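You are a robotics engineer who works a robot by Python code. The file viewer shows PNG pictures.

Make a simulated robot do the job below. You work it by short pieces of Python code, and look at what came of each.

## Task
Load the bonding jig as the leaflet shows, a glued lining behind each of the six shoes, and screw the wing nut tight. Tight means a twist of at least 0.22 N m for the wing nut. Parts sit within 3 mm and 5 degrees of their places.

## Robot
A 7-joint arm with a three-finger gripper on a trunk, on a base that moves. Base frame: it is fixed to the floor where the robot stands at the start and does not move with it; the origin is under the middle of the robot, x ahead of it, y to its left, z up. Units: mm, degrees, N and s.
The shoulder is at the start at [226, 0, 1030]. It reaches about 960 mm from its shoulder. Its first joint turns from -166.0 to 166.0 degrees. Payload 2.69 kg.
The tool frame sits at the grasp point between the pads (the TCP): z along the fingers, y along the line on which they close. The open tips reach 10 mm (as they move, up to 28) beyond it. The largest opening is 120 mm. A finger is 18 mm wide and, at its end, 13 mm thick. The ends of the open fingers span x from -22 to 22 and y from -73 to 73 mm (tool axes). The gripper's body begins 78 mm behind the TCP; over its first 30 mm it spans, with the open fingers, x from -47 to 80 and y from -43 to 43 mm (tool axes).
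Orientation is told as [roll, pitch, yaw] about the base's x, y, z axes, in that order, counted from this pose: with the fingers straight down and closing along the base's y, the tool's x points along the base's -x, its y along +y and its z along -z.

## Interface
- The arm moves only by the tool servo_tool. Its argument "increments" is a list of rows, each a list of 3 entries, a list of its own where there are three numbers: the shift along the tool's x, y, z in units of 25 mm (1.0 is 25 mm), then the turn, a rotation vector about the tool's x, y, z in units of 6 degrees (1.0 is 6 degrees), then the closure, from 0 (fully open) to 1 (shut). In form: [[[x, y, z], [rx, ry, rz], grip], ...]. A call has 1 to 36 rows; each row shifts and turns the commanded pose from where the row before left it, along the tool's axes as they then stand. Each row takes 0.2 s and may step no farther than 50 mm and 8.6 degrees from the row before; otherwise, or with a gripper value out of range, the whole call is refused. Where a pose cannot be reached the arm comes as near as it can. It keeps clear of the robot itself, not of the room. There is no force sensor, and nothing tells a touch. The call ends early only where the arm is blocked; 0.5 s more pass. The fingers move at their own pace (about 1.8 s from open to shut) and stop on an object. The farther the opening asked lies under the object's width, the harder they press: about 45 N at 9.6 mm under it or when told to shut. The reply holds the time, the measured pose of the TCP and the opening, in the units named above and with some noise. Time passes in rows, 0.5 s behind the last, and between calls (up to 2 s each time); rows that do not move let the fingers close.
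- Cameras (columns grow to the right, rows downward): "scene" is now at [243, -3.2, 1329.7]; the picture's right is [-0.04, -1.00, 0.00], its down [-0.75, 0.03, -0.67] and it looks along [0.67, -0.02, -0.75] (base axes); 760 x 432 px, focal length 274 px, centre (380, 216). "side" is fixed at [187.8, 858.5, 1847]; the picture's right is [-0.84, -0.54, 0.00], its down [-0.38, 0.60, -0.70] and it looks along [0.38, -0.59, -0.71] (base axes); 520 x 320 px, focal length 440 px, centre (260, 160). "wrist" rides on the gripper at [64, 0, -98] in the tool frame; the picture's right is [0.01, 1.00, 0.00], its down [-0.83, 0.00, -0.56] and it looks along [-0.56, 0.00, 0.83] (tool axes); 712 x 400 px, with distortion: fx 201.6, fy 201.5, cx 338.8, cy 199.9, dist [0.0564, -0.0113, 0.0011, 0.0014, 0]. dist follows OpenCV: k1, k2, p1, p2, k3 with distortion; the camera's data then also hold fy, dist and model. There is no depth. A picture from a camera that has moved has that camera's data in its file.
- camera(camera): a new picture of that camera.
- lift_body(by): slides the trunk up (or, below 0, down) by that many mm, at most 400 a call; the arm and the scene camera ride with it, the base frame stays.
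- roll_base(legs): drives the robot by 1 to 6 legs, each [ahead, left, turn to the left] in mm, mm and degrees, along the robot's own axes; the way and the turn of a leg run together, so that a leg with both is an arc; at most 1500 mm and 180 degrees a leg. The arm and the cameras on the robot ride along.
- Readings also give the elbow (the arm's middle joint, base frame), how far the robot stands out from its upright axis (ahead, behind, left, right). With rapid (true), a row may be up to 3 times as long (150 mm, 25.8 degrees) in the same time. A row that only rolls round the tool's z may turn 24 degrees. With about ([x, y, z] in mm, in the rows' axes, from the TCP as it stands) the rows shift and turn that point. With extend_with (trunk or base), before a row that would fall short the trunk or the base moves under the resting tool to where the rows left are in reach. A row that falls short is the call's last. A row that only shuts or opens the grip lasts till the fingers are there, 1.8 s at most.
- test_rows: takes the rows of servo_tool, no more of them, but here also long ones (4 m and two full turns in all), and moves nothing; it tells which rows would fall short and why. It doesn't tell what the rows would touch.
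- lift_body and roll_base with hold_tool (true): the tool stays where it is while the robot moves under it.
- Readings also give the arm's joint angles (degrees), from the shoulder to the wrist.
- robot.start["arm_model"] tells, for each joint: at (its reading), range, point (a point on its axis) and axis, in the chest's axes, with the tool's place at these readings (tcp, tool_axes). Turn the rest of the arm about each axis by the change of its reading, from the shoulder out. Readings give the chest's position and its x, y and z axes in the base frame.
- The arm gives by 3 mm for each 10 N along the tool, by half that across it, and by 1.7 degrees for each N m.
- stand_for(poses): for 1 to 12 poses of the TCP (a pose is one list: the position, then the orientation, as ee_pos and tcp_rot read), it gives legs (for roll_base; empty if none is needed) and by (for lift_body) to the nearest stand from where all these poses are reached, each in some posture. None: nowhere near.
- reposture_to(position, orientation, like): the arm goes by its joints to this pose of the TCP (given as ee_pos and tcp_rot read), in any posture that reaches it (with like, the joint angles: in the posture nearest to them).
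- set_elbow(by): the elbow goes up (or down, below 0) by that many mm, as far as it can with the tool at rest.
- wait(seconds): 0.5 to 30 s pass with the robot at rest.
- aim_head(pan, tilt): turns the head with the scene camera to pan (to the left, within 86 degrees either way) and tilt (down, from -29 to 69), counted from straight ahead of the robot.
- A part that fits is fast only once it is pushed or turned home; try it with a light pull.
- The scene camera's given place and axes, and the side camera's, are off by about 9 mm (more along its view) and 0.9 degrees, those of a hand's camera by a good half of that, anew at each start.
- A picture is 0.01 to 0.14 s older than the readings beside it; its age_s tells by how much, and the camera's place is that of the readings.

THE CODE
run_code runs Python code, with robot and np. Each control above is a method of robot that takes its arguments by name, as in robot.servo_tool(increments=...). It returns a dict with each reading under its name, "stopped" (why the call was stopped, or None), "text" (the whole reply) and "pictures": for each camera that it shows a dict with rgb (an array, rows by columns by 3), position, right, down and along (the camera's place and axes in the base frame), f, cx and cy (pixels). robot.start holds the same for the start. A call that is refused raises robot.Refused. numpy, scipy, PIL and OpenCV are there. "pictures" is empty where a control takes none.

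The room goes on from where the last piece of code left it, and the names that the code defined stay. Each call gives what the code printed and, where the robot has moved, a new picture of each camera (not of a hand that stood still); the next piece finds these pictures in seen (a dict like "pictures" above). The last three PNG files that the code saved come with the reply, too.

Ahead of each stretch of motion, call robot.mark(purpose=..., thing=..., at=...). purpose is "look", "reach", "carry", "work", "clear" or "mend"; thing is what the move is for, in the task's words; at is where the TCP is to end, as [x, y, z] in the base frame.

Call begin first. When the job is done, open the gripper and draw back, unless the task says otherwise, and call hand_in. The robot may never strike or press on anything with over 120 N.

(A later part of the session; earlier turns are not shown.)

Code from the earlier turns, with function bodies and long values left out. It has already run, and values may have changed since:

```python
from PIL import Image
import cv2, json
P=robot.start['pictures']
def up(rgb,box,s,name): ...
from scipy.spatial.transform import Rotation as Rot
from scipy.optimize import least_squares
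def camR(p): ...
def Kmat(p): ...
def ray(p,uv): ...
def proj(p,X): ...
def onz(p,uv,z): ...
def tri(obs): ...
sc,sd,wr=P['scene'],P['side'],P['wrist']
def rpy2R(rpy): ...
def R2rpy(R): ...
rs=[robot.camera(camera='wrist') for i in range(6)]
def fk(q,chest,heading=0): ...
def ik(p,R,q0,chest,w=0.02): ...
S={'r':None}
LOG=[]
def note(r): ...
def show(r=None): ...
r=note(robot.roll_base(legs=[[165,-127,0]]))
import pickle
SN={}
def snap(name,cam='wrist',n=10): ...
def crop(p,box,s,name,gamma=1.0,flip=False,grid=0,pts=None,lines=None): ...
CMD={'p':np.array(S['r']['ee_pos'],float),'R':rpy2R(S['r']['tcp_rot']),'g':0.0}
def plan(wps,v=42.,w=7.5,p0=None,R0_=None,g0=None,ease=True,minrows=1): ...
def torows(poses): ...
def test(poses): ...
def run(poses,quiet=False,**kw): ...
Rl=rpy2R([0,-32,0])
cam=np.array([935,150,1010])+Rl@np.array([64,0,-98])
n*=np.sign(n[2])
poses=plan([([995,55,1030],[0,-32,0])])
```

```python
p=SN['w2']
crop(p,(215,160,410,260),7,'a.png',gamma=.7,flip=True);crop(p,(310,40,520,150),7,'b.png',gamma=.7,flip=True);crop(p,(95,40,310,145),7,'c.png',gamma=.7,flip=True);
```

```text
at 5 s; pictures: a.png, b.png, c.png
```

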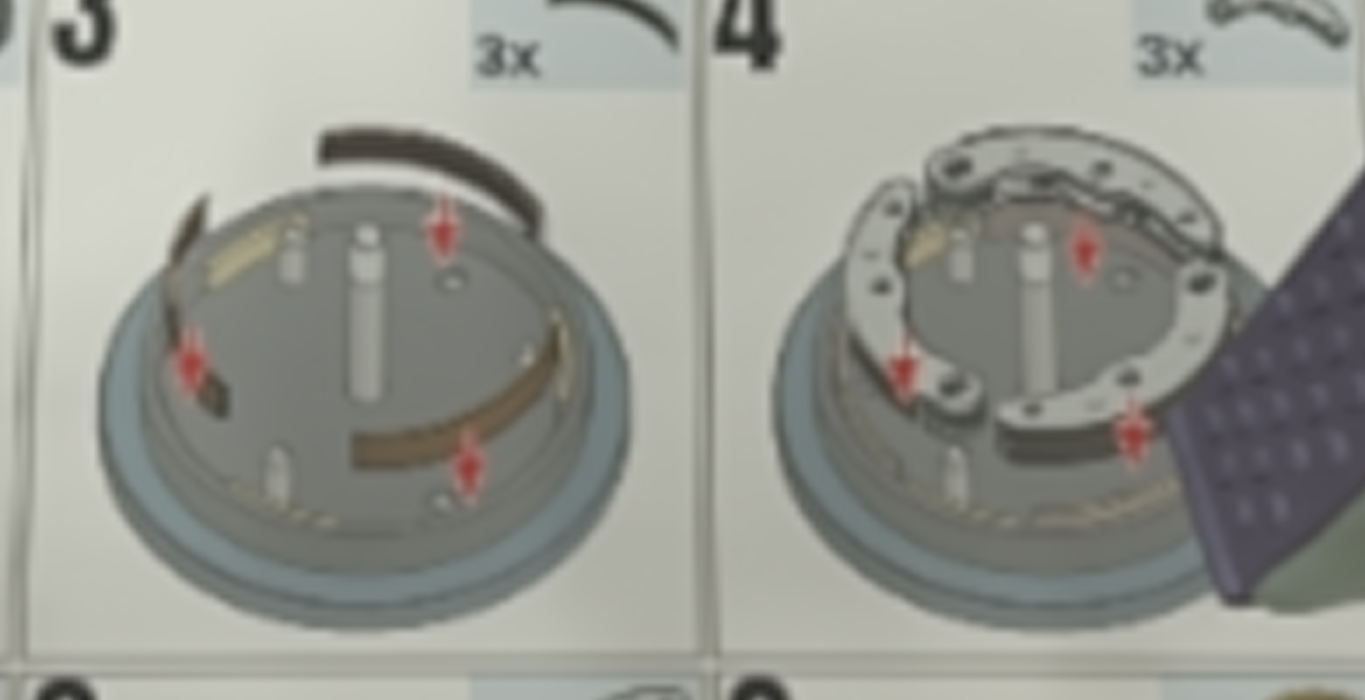

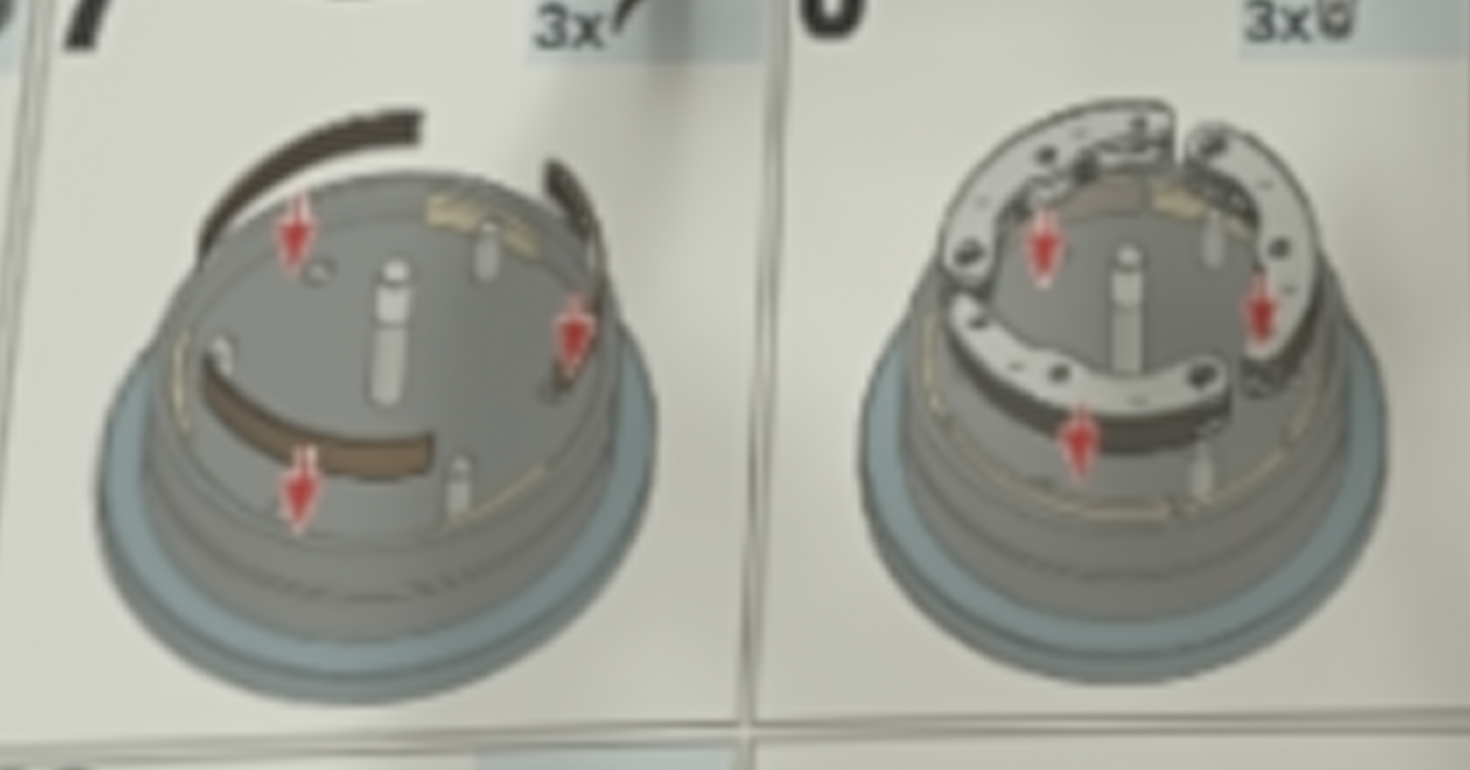

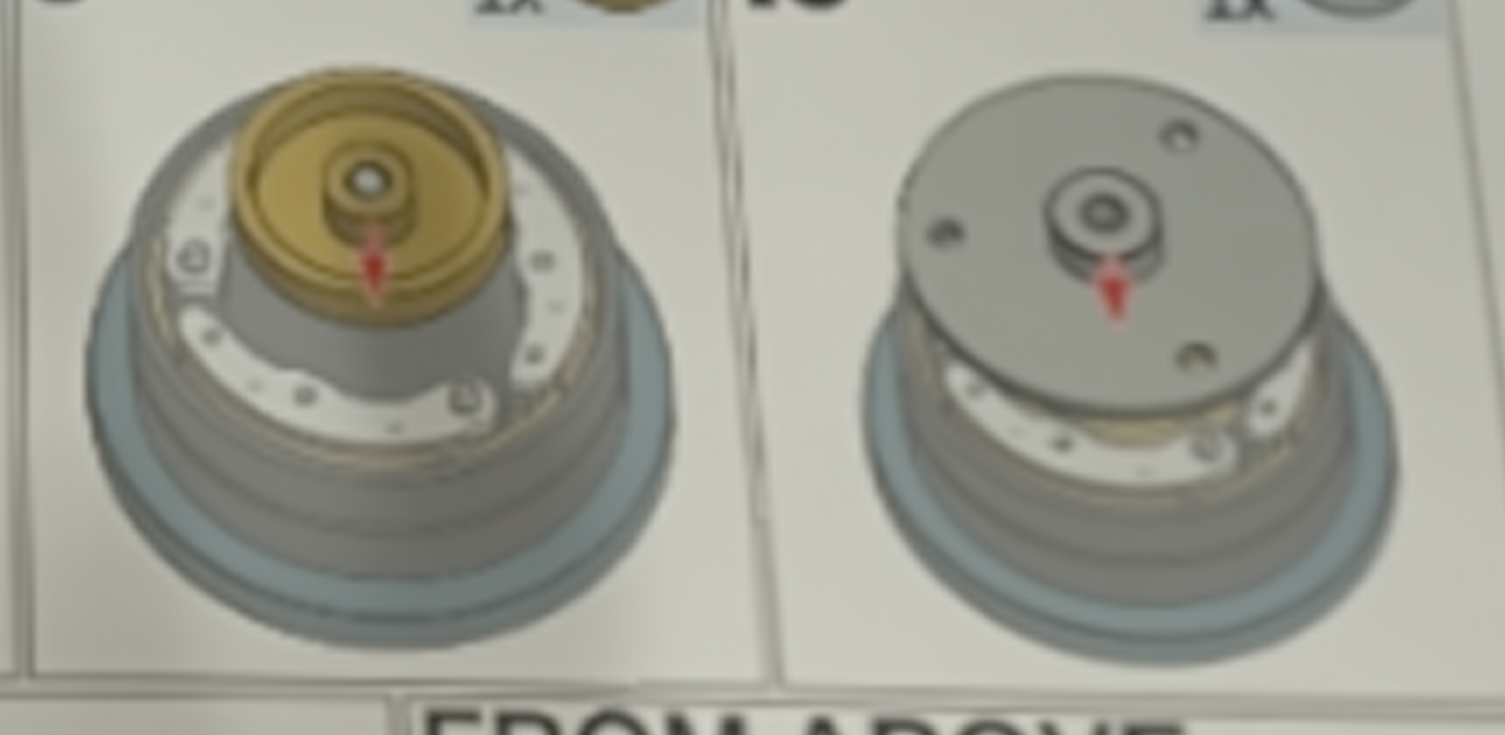

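```python
s1=SN['s1'];w1=SN['w1'];d1=SN['d1']
def pol(X,c): 
    d=np.array(X)[...,:2]-np.array(c)[:2]; return np.c_[np.linalg.norm(d.reshape(-1,2),axis=1),np.degrees(np.arctan2(d.reshape(-1,2)[:,1],d.reshape(-1,2)[:,0]))]
pins=onz(s1,[(285.3,274.5),(251,306),(293.5,311.5)],842); c=pins.mean(0); print('pins',pins,c,pol(pins,c))
c=onz(s1,[(458.3,290.3)],833)[0]; H=onz(s1,[(481.3,295.3),(447,307)],833); print('ringN',c,pol(H,c)); print(pol(onz(s1,[(469,275),(472,312)],833),c))
c=onz(s1,[(451.7,174.3)],826)[0]; print('ringF',c,pol(onz(s1,[(435.5,170.5),(461.5,167),(458,185.5)],826),c))
crop(s1,(425,150,505,330),7,'a.png',gamma=.6,grid=10)
crop(SN['s2'],(300,190,380,330),7,'b.png',gamma=.8,grid=10)
crop(w1,(0,100,360,280),4,'c.png',gamma=.7,grid=20);
```

```text
pins [[693.23  52.39 842.  ]
 [629.65 102.89 842.  ]
 [616.41  22.8  842.  ]] [646.43  59.36 842.  ] [[  47.32   -8.47]
 [  46.65  111.08]
 [  47.3  -129.39]]
ringN [ 651.36 -288.86  833.  ] [[  43.64 -105.85]
 [  43.56  138.71]]
[[  43.84  -42.01]
 [  46.55 -160.49]]
ringF [1009.06 -352.7   826.  ] [[  47.     66.73]
 [  47.76  -48.17]
 [  48.25 -171.35]]
at 5 s; pictures: a.png, b.png, c.png
```

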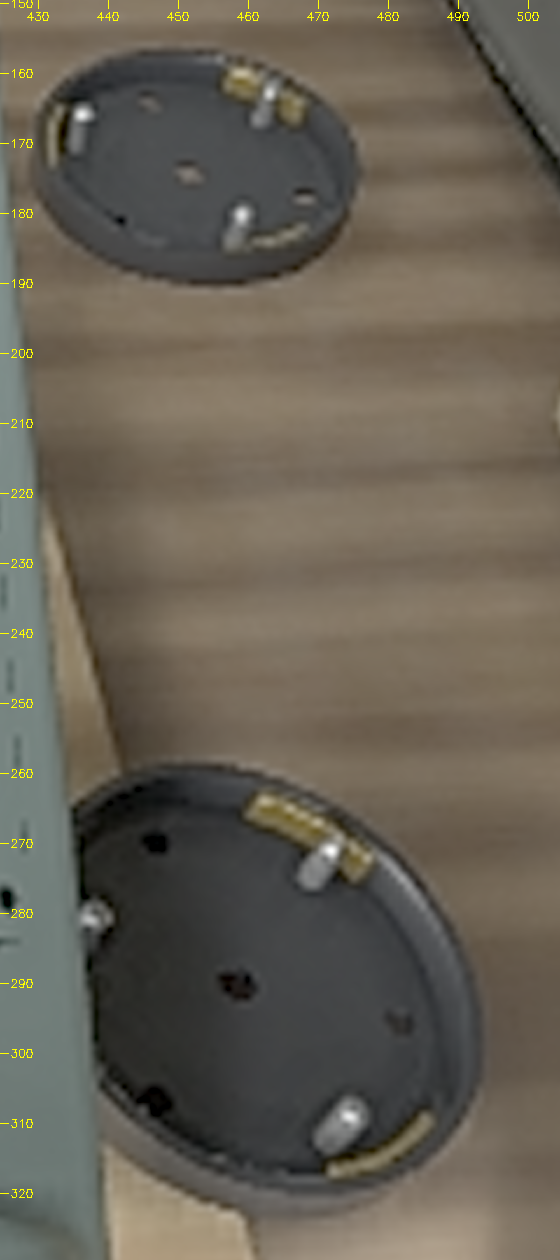

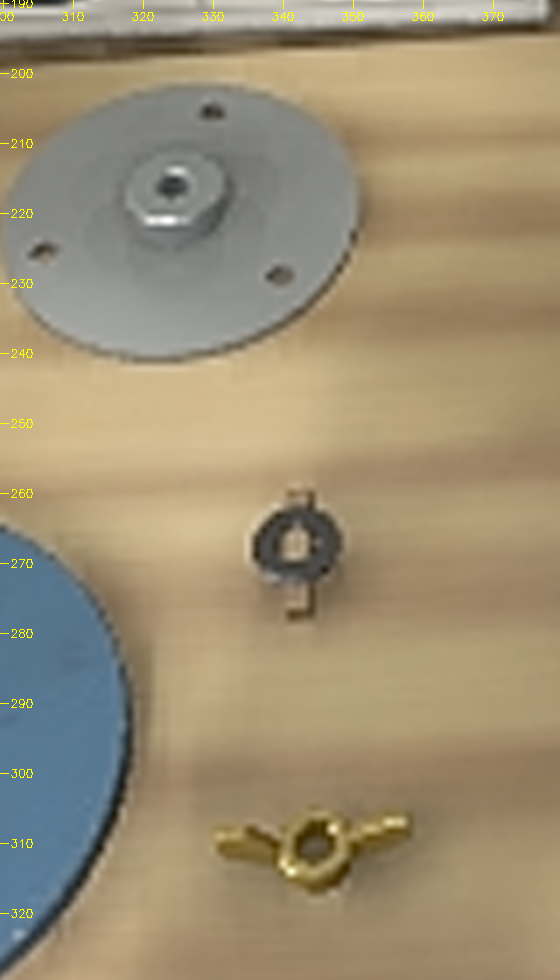

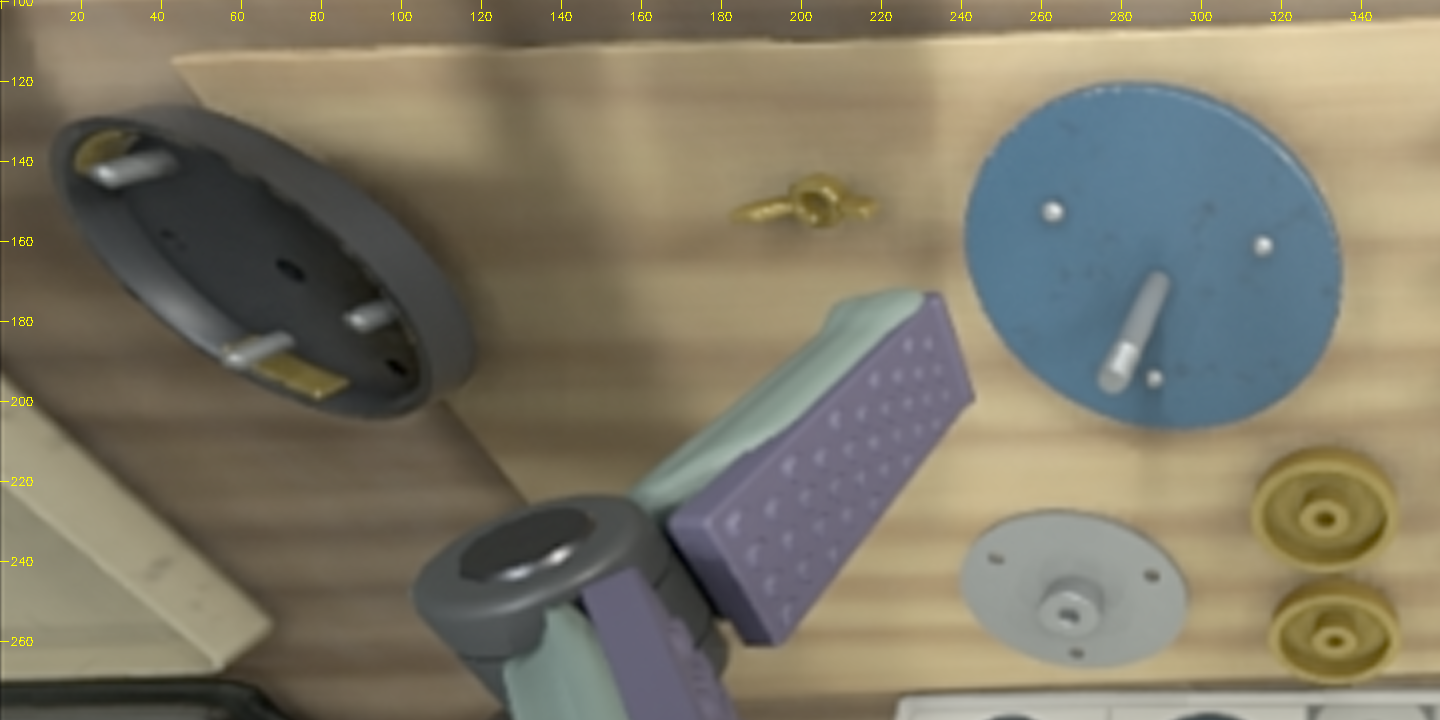

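```python
CMD['p']=CMD['p']+np.array([.7,1.6,-.5])
poses=plan([([850,50,1005],[0,-12,-25]),([665,40,950],[0,0,-80])])
test(poses)
robot.mark(purpose='look',thing='jig base, on the way to the first ring',at=[665,40,950])
run(poses)
snap('w3',n=16);snap('s3','scene');snap('d3','side')
crop(SN['w3'],(220,10,480,230),5,'a.png',grid=10);
```

```text
14 rows: every row is in reach
t 8.7 pos [663.7, 39.7, 950.5] rot [0.0, -0.1, -79.9] w 119.7 err [-1.3 -0.3  0.5] [-0.1  -0.02  0.1 ] q [40.5, 107.5, -68.5, 132.5, -62.8, 93.2, -3.7] elb [671.6, -320.9, 1147.2] chest [291.2, -123.7, 1028.4]
at 9 s; pictures: scene, wrist, side, a.png
```

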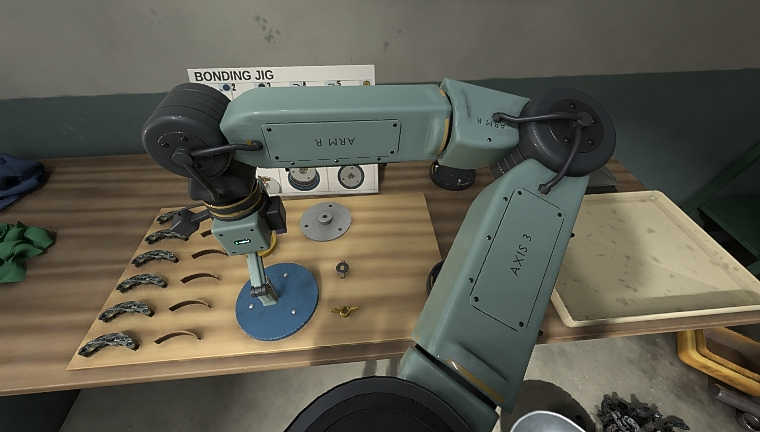

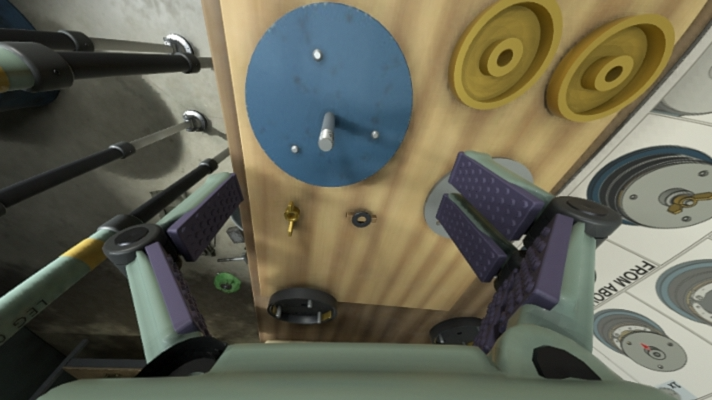

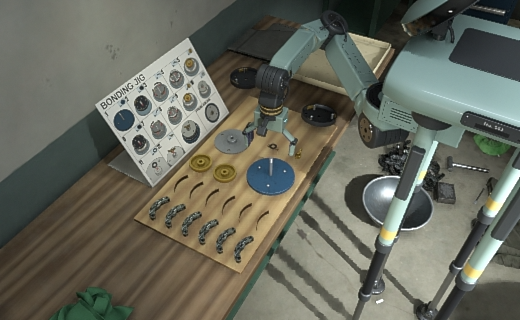

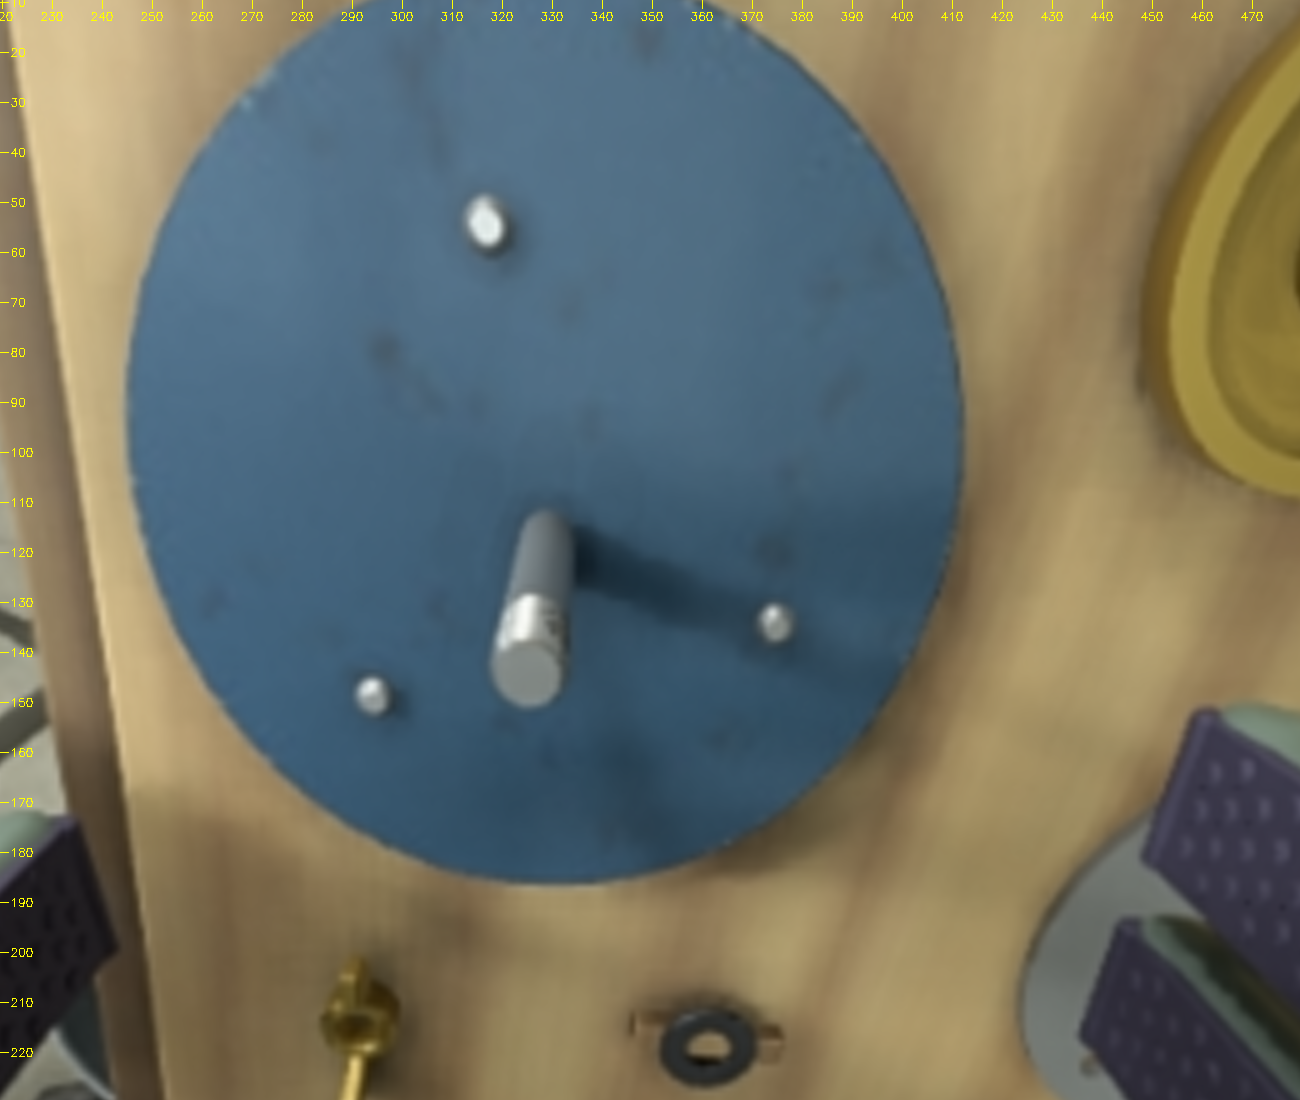

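```python
for k in ['w1','w2','w3']:
    p=SN[k]; print(k,p['R'].T@(p['position']-p['tcp']),(camR(p)@p['R']).round(4).tolist())
crop(SN['w1'],(155,160,255,270),10,'a.png',gamma=.7,grid=5)
crop(SN['w1'],(425,140,555,290),8,'b.png',gamma=.7,grid=5)
crop(SN['w3'],(440,0,712,135),5,'c.png',gamma=.9,grid=10);
```

```text
w1 [ 64.13   0.69 -97.81] [[0.0062, 1.0, -0.0012], [-0.8336, 0.0046, -0.5523], [-0.5523, 0.0045, 0.8337]]
w2 [ 65.05  -0.36 -99.35] [[0.0042, 1.0, -0.0012], [-0.8325, 0.0028, -0.554], [-0.554, 0.0034, 0.8325]]
w3 [ 65.85  -0.53 -97.32] [[0.0006, 1.0, -0.0018], [-0.831, -0.0005, -0.5564], [-0.5563, 0.0019, 0.831]]
at 9 s; pictures: a.png, b.png, c.png
```

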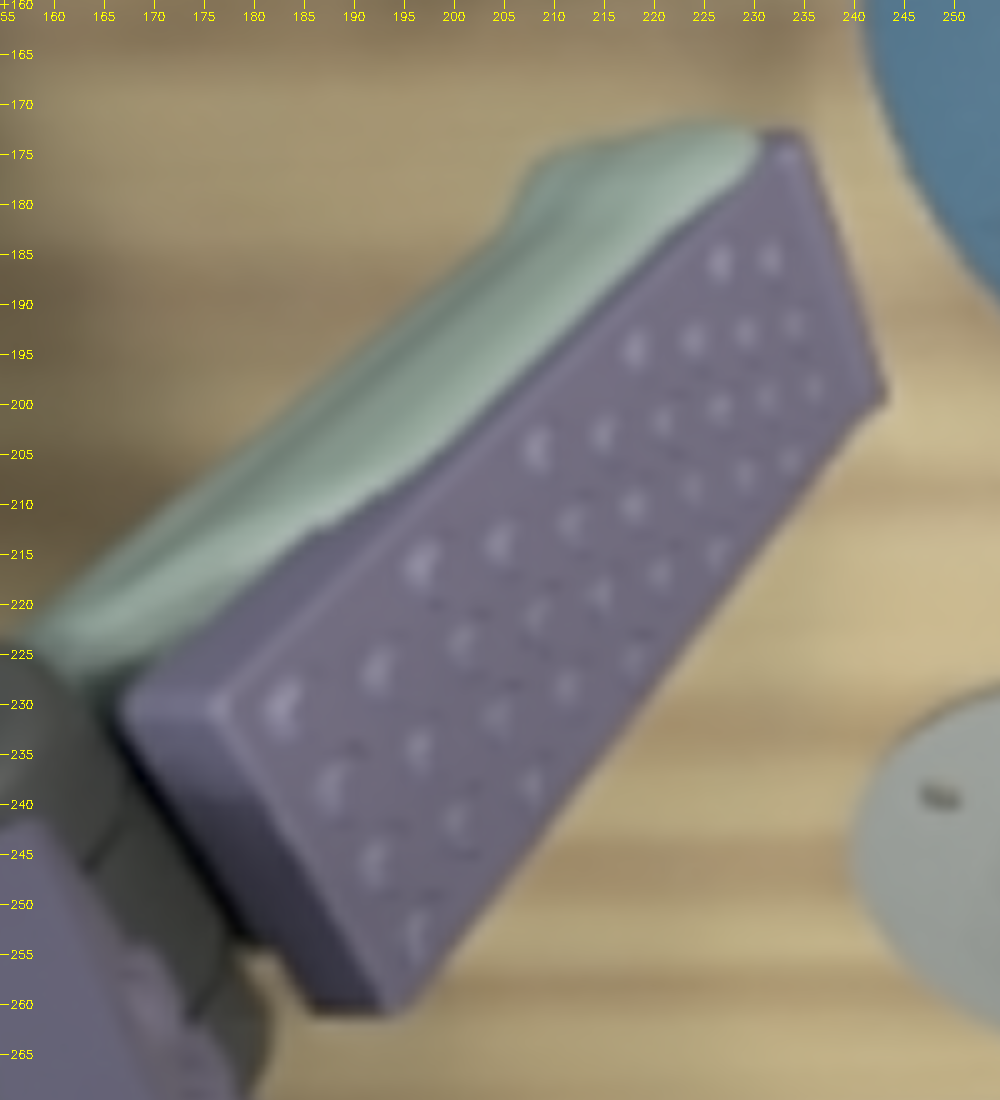

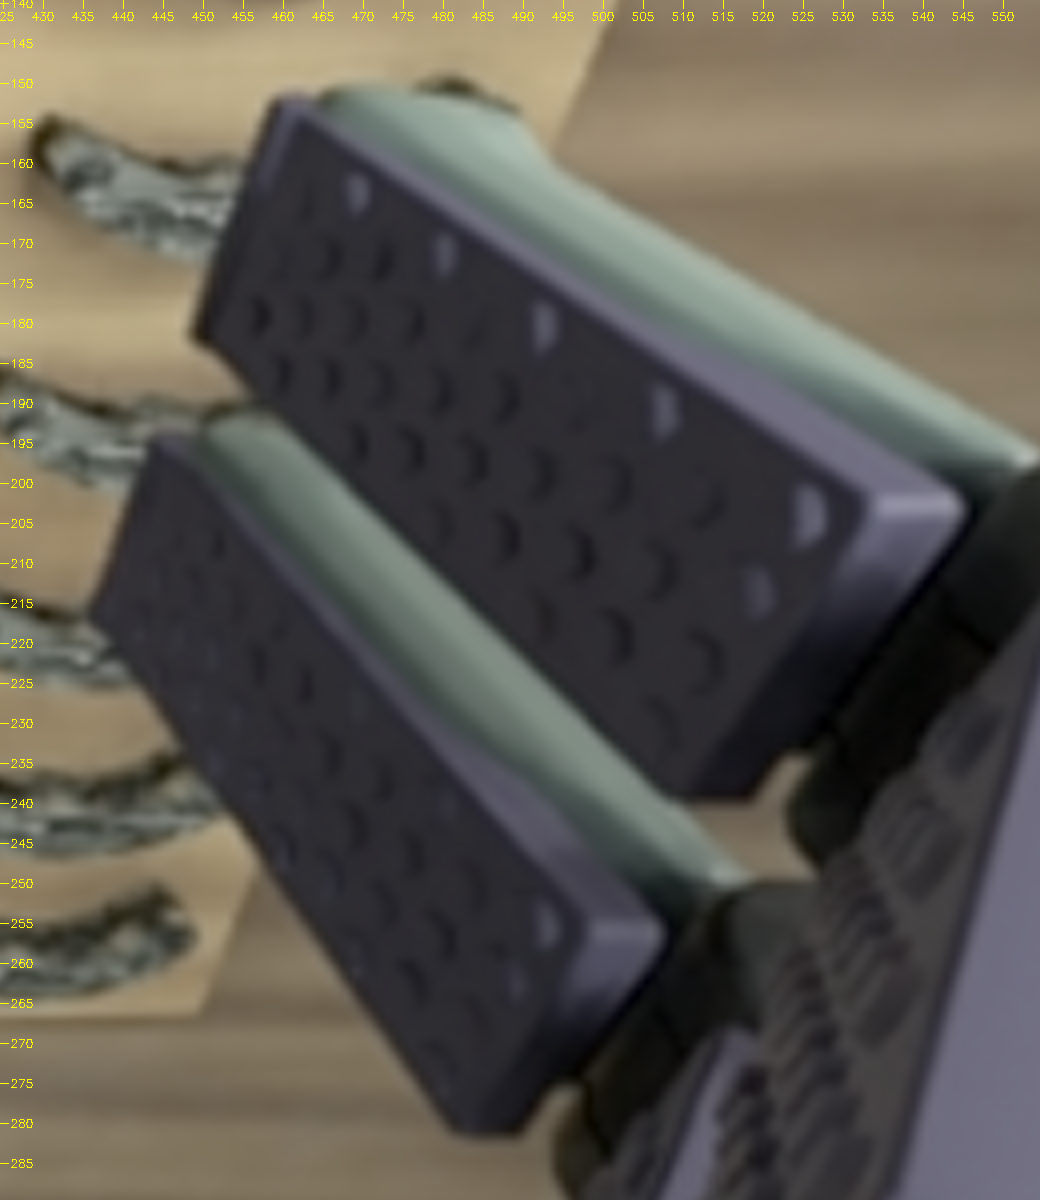

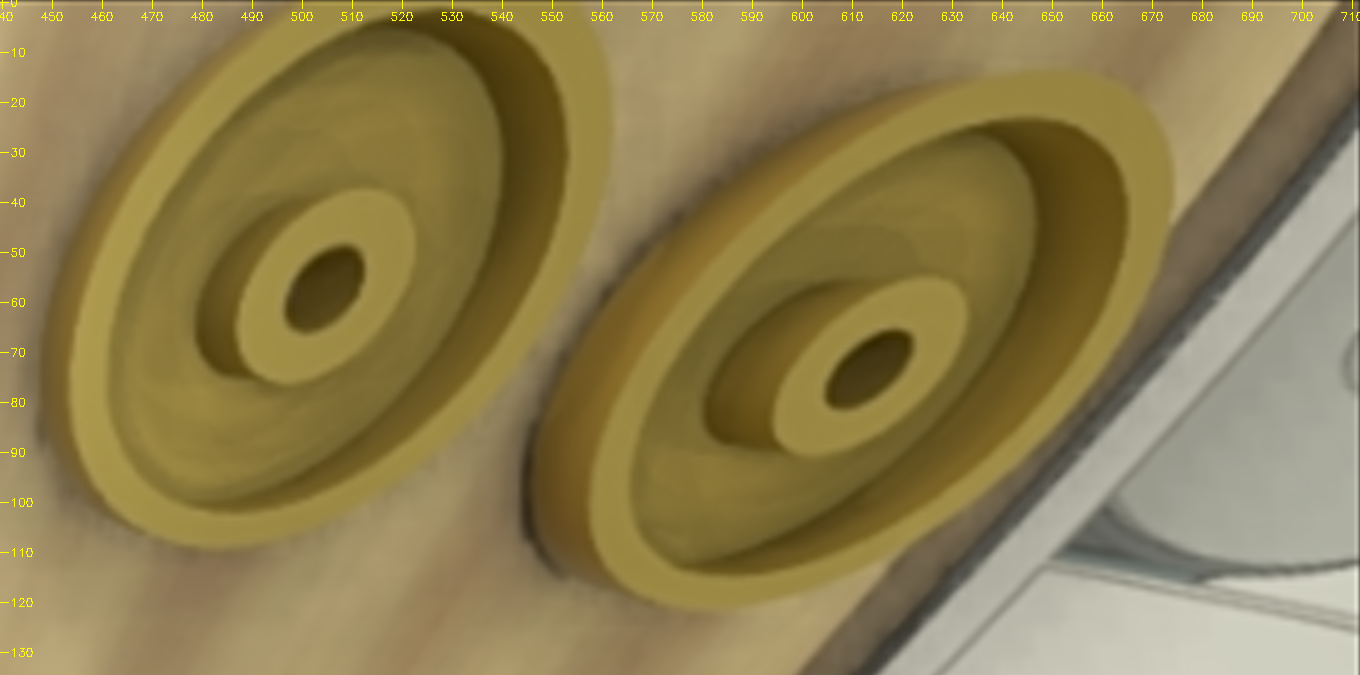

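```python
from scipy.ndimage import map_coordinates, gaussian_filter1d
w0=dict(P['wrist']); w0['f32']=np.mean([r['pictures']['wrist']['rgb'] for r in rs]+[P['wrist']['rgb']],0).astype(np.float32); w0['cam']='wrist'
w0['tcp']=np.array(robot.start['ee_pos']); w0['R']=rpy2R(robot.start['tcp_rot']); w0['width']=119.7; SN['w0']=w0
def corr(p,d):
    """camera with correction d = (dt in camera axes, rotvec deg in camera axes)"""
    q=dict(p); C=camR(p).T
    U,_,Vt=np.linalg.svd(C); C=U@Vt
    q['position']=np.array(p['position'])+C@d[:3]; C2=C@Rot.from_rotvec(np.radians(d[3:6])).as_matrix()
    q['right'],q['down'],q['along']=C2[:,0],C2[:,1],C2[:,2]; return q
def circ(c,r,a0=0,a1=360,n=72,R=None):
    a=np.radians(np.linspace(a0,a1,n)); X=np.c_[r*np.cos(a),r*np.sin(a),0*a]
    if R is not None: X=X@R.T
    return X+np.array(c)
def sample(im,uv):
    return np.stack([map_coordinates(im[...,k],[uv[...,1],uv[...,0]],order=3,mode='nearest',prefilter=False) for k in range(3)],-1)
def find_edges(p,uv,srch=2.5,minmag=3.,pol=0,mask=None,wts=None):
    t=np.gradient(uv,axis=0); t/=np.linalg.norm(t,axis=1)[:,None]+1e-9; n=np.c_[t[:,1],-t[:,0]]
    s=np.arange(-srch-.5,srch+.501,.1); G=uv[:,None]+s[None,:,None]*n[:,None]
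    v=sample(p['f32'],G); g=np.gradient(v,.1,axis=1)
    if wts is not None: m=g@np.array(wts,float)
    elif pol: m=pol*g.mean(-1)
    else: m=np.sqrt((g**2).mean(-1))
    m=m*np.exp(-.5*(s/(srch*1.5))**2*0)[None]
    k=m[:,3:-3].argmax(1)+3; i=np.arange(len(uv)); a,b,c=m[i,k-1],m[i,k],m[i,k+1]
    ok=(b>=a)&(b>=c)&(b>minmag)
    off=s[k]+.1*np.clip(.5*(a-c)/(a-2*b+c-1e-9),-1,1)
    H,W=p['f32'].shape[:2]; ok&=(uv[:,0]>3)&(uv[:,0]<W-4)&(uv[:,1]>3)&(uv[:,1]<H-4)
    if mask is not None:
        ok&=~mask[np.clip(uv[:,1].round().astype(int),0,H-1),np.clip(uv[:,0].round().astype(int),0,W-1)]
    return uv+off[:,None]*n,n,ok
# hand mask for the open gripper
MO=np.zeros((400,712),np.uint8)
cv2.fillPoly(MO,[np.array([(237,168),(248,200),(196,266),(186,266),(228,340),(470,340),(490,285),(478,285),(431,217),(441,190),(444,180),(456,147),(490,150),(556,193),(590,192),(626,212),(626,230),(600,250),(600,360),(712,380),(712,400),(0,400),(30,380),(140,358),(118,280),(98,245),(120,222),(156,218),(205,170)])],1); MO=MO>0
clicks={'pA':{'w3':(316.8,53.7),'w1':(315.6,160.8),'w0':(259.0,237.4),'s1':(251,306),'d1':(125+858/6-.4,110+453/6-.4)},
'pB':{'w3':(374.7,134.2),'w1':(288.6,194),'w0':(241.1,258.1),'s1':(285.3,274.5),'d1':(125+807/6-.4,110+344/6-.4)},
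'pC':{'w3':(294.2,148.5),'w1':(263,152.3),'s1':(293.5,311.5),'d1':(125+957/6-.4,110+364/6-.4)},
'stud':{'w3':(325.5,144.0),'w1':(278.2,194.3),'s1':(265,277)},
'cN':{'w3':(504.6,57.5),'w1':(331,229.3),'w0':(280.5,280.8),'s1':(257.8,242),'d1':(125+596/6-.4,110+370/6-.4)},
'cF':{'w3':(613.5,73.5),'w1':(333.3,259.8),'w0':(287,301.8),'s1':(266.5,210.8),'d1':(125+454/6-.4,110+310/6-.4)},
'wash':{'w3':(361.2,218.7),'s2':(342,267.3),'d1':(125+888/6-.4,110+218/6-.4)},
'lid':{'w1':(267,253.2),'s2':(324.2,216.2),'d1':(125+641/6-.4,110+168/6-.4)}}
names=list(clicks); X0=np.array([tri([(SN[k],uv) for k,uv in clicks[n].items()])[0] for n in names])
camidx={'wrist':0,'scene':1,'side':2}
def f(x):
    D=x[:18].reshape(3,6); X=x[18:].reshape(-1,3); res=[]
    for n,Xi in zip(names,X):
        for k,uv in clicks[n].items(): res+=list((proj(corr(SN[k],D[camidx[SN[k]['cam']]]),Xi)[0]-uv)/.4)
    res+=list(D[0]/[3,3,4,.4,.4,.4])+list(D[1]/[6,6,9,.7,.7,.7])+list(D[2]/[6,6,9,.7,.7,.7])
    return np.array(res)
s=least_squares(f,np.r_[np.zeros(18),X0.ravel()],loss='soft_l1'); D=s.x[:18].reshape(3,6); print(D); XF=dict(zip(names,s.x[18:].reshape(-1,3))); print(XF); print(s.fun[:-18]*.4)
```

```text
[[-1.89  1.76  2.61 -0.34  0.05  0.08]
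 [-4.33 -4.    5.69 -0.24  0.34  0.6 ]
 [-0.1  -0.47  0.55 -0.16  0.39  0.78]]
{'pA': array([633.2 , 102.1 , 848.91]), 'pB': array([694.96,  50.88, 849.08]), 'pC': array([619.39,  22.96, 849.31]), 'stud': array([649.89,  57.91, 920.81]), 'cN': array([777.32, 123.42, 849.17]), 'cF': array([868.03, 126.89, 848.58]), 'wash': array([709.2 , -58.92, 843.09]), 'lid': array([841.89, -13.13, 852.21])}
[-0.04  0.16  0.18  0.17 -0.04 -0.29 -0.3   0.05 -0.22 -0.06 -0.07 -0.18 -0.09  0.06 -0.11 -0.05  0.11 -0.08 -0.2  -0.12 -0.02  0.11  0.19 -0.08
  0.   -0.15  0.17  0.1   0.04  0.01 -0.06 -0.05 -0.08  0.02 -0.03 -0.17 -0.07  0.06 -0.01  0.04  0.54 -0.12  0.17 -0.04  0.02  0.05 -0.07  0.05
  0.01 -0.04 -0.15  0.31 -0.19 -0.07  0.07  0.02 -0.03  0.06  0.1   0.01  0.04  0.12  0.06 -0.04  0.15  0.2 ]
at 9 s; pictures: none, as the robot has not moved
```

```python
def nominal():
    ks=[k for k in SN if SN[k]['cam']=='wrist']
    t=np.array([SN[k]['R'].T@(SN[k]['position']-SN[k]['tcp']) for k in ks]); Rs=Rot.from_matrix([SN[k]['R'].T@camR(SN[k]).T for k in ks])
    return t.mean(0),Rs.mean().as_matrix(),t.std(0),np.degrees((Rs*Rs.mean().inv()).as_rotvec()).std(0),len(ks)
tN,RN,*rest=nominal(); print(tN,RN.round(4).tolist(),rest)
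def toolcam(d):
    p=dict(SN['w3']); p['position']=tN; p['right'],p['down'],p['along']=RN.T; return corr(p,d)
tc=toolcam(D[0]); print(tc['position'])
for nm,uv,y in [('S tip +',(234.9,172.2),-59.85),('S tip -',(243.6,199.6),-59.85),('S base +',(177,229.8),-59.85),('S base -',(194.5,261.5),-59.85),
  ('D1 tip +',(458.6,151),59.85),('D1 tip -',(448,181.7),59.85),('D2 tip +',(443.6,193.5),59.85),('D2 tip -',(435.3,216.6),59.85),('D1 base +',(533,202),59.85),('D1 base -',(509,239.7),59.85),('D2 base +',(498,255.7),59.85),('D2 base -',(481.5,281.7),59.85)]:
    d=ray(tc,uv)[0]; print(nm,tc['position']+d*(y-tc['position'][1])/d[1])
```

```text
[ 64.69   0.14 -98.17] [[0.0048, -0.8324, -0.5541], [1.0, 0.0032, 0.0039], [-0.0014, -0.5541, 0.8324]] [array([0.82, 0.59, 0.75]), array([0.01, 0.1 , 0.16]), 4]
[ 61.77  -1.73 -96.97]
S tip + [ 10.13 -59.85   7.46]
S tip - [ -8.48 -59.85   7.43]
S base + [ 10.73 -59.85 -40.68]
S base - [ -6.08 -59.85 -41.12]
D1 tip + [23.98 59.85  4.06]
D1 tip - [ 6.39 59.85  3.67]
D2 tip + [-1.53 59.85  3.86]
D2 tip - [-18.92  59.85   4.08]
D1 base + [ 24.41  59.85 -42.45]
D1 base - [  8.13  59.85 -42.76]
D2 base + [ -0.59  59.85 -42.6 ]
D2 base - [-16.94  59.85 -42.67]
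at 9 s; pictures: none, as the robot has not moved
```

```python
CAL={'wrist':D[0].copy(),'scene':D[1].copy(),'side':D[2].copy()}
def C_(k,extra=None):
    p=SN[k] if isinstance(k,str) else k
    q=corr(p,CAL[p['cam']])
    return q if extra is None else corr(q,extra)
w3=C_('w3')
# first radii
E=onz(w3,[(245,92),(412.3,97),(331,186.5)],845); print(pol(E,XF['stud']))
E=onz(w3,[(453.5,78),(562,28),(484,109.3),(461,75),(553.3,30),(487,64),(523,50),(496.6,60),(512.5,54)],849); print(pol(E,XF['cN']))
E=onz(C_('w1'),[(240,245),(297,248),(264,227),(272,266.5)],838); print(pol(E,XF['lid']))
L=[(proj(w3,circ([*XF['stud'][:2],845],78)),(255,0,0)),(proj(w3,circ(XF['cN'],39)),(255,0,0)),(proj(w3,circ(XF['cF'],39)),(255,0,0))]
crop(SN['w3'],(0,0,712,400),2,'a.png',lines=L,grid=20)
crop(SN['w1'],(210,205,480,350),5,'b.png',grid=10)
crop(SN['w3'],(520,100,712,390),4,'c.png',grid=10);
```

```text
[[ 75.7  175.11]
 [ 75.29  22.19]
 [ 75.63 -80.18]]
[[  36.44 -149.59]
 [  36.28   36.75]
 [  36.81  -79.6 ]
 [  30.8  -149.53]
 [  31.     39.65]
 [  12.02 -150.93]
 [  12.34   29.84]
 [   5.37 -153.34]
 [   5.41   30.86]]
[[  60.22 -100.16]
 [  60.76   90.09]
 [  61.2   178.84]
 [  61.32   -3.84]]
at 9 s; pictures: a.png, b.png, c.png
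```

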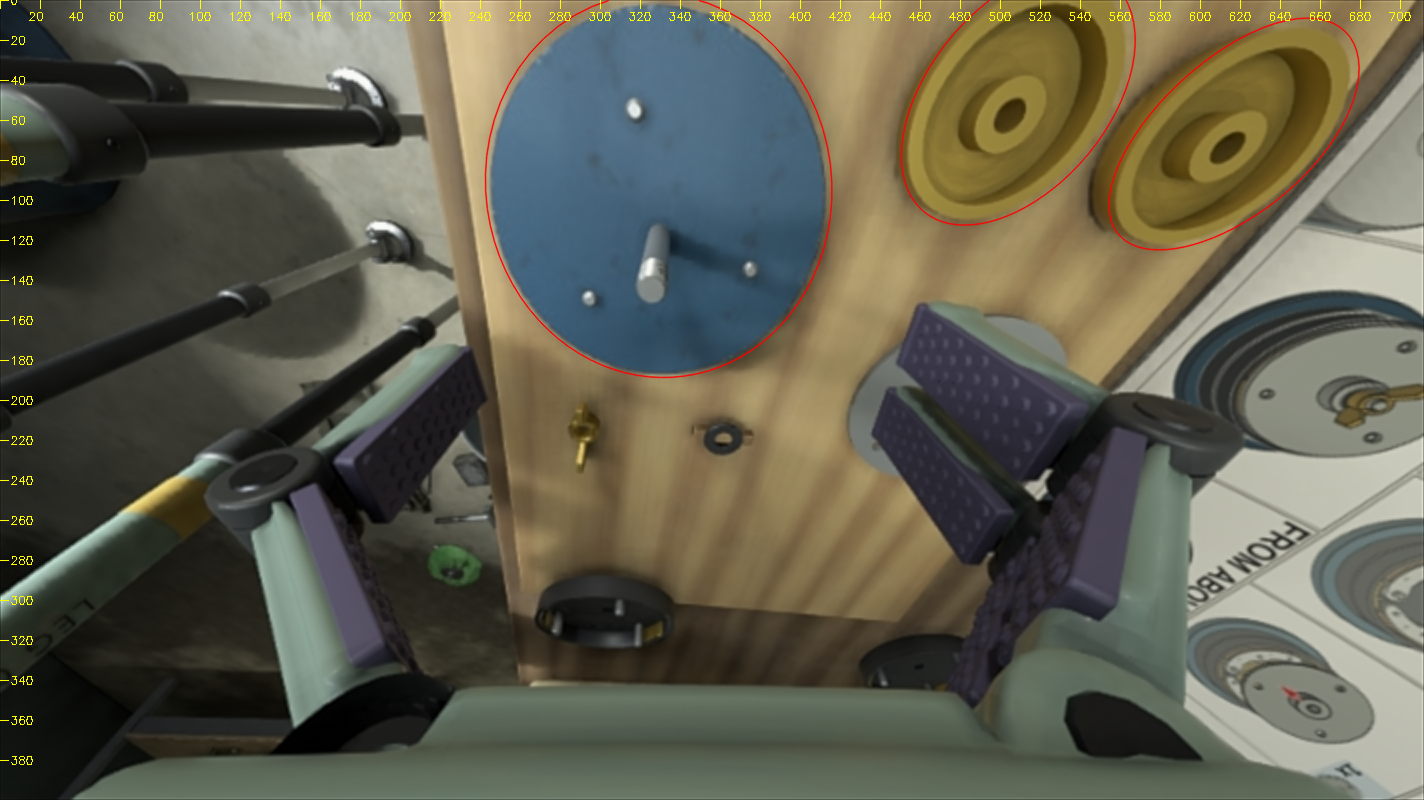

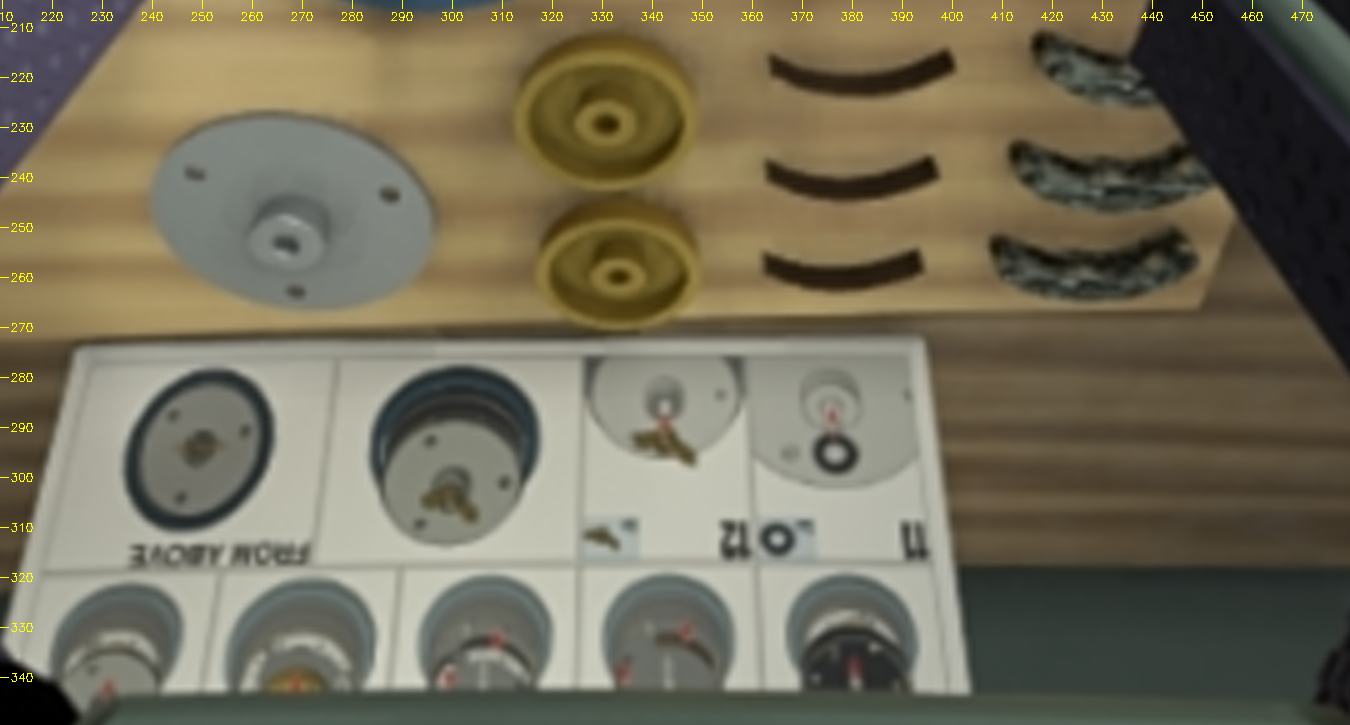

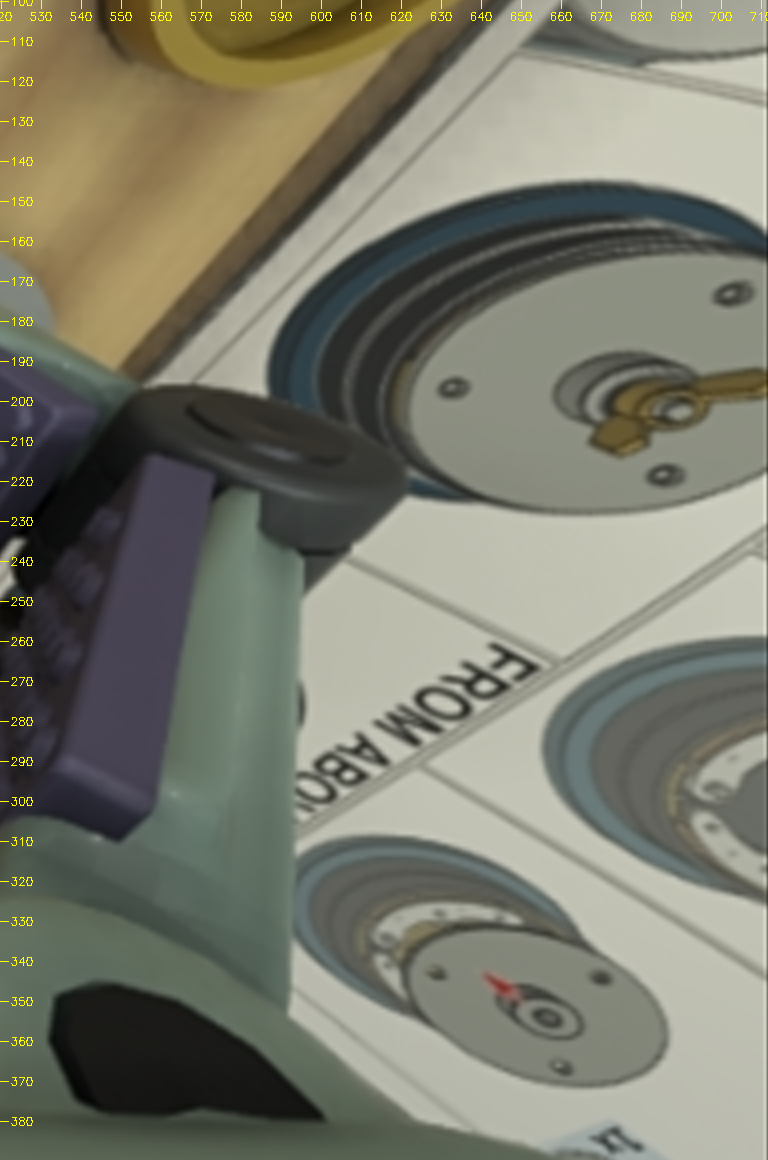

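```python
cs=[tri([(C_('w2'),(618,309)),(C_('s1'),(187,69)),(C_('d1'),(85+62/6,25+480/6))])[0],tri([(C_('w2'),(107.5,304)),(C_('s1'),(375,65)),(C_('d1'),(85+620/6,25+76/6))])[0],
    tri([(C_('w1'),(394.5,272)),(C_('s2'),(217,198)),(C_('d1'),(85+405/6,25+973/6))])[0],tri([(C_('w1'),(224.5,273.5)),(C_('s2'),(379,194)),(C_('d1'),(85+865/6,25+523/6))])[0]]
cs=np.array(cs); print(cs)
eu=(cs[1]-cs[0]+cs[3]-cs[2]); eu/=np.linalg.norm(eu); ev=(cs[2]-cs[0]+cs[3]-cs[1]); ev-=eu*(ev@eu); ev/=np.linalg.norm(ev); O=cs.mean(0)-eu*210-ev*150
def rect(k,O,eu,ev,W,H,sc_=2.,mask=True):
    p=C_(k); u,v=np.meshgrid(np.arange(W*sc_)/sc_,np.arange(H*sc_)/sc_); X=O+u[...,None]*eu+v[...,None]*ev
    uv=proj(p,X.reshape(-1,3)).reshape(*u.shape,2).astype(np.float32)
    im=cv2.remap(p['f32'],uv[...,0],uv[...,1],cv2.INTER_CUBIC); m=np.ones(p['f32'].shape[:2],np.uint8)
    if p['cam']=='wrist' and mask: m[MO]=0
    m[:3]=0;m[-3:]=0;m[:,:3]=0;m[:,-3:]=0
    return im,cv2.remap(m,uv[...,0],uv[...,1],cv2.INTER_NEAREST)>0
RE={k:rect(k,O,eu,ev,420,300) for k in ['w1','w2','w3','s2']}
o=np.vstack([np.hstack([RE[a][0]*RE[a][1][...,None],RE[b][0]*RE[b][1][...,None]]) for a,b in [('w1','w2'),('w3','s2')]]); Image.fromarray(np.clip(o,0,255).astype(np.uint8)).save('a.png')
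```

```text
[[1084.9   278.22 1088.12]
 [1092.5  -142.49 1086.35]
 [ 940.52  277.19  826.42]
 [ 942.35 -144.34  824.99]]
at 9 s; pictures: a.png
```

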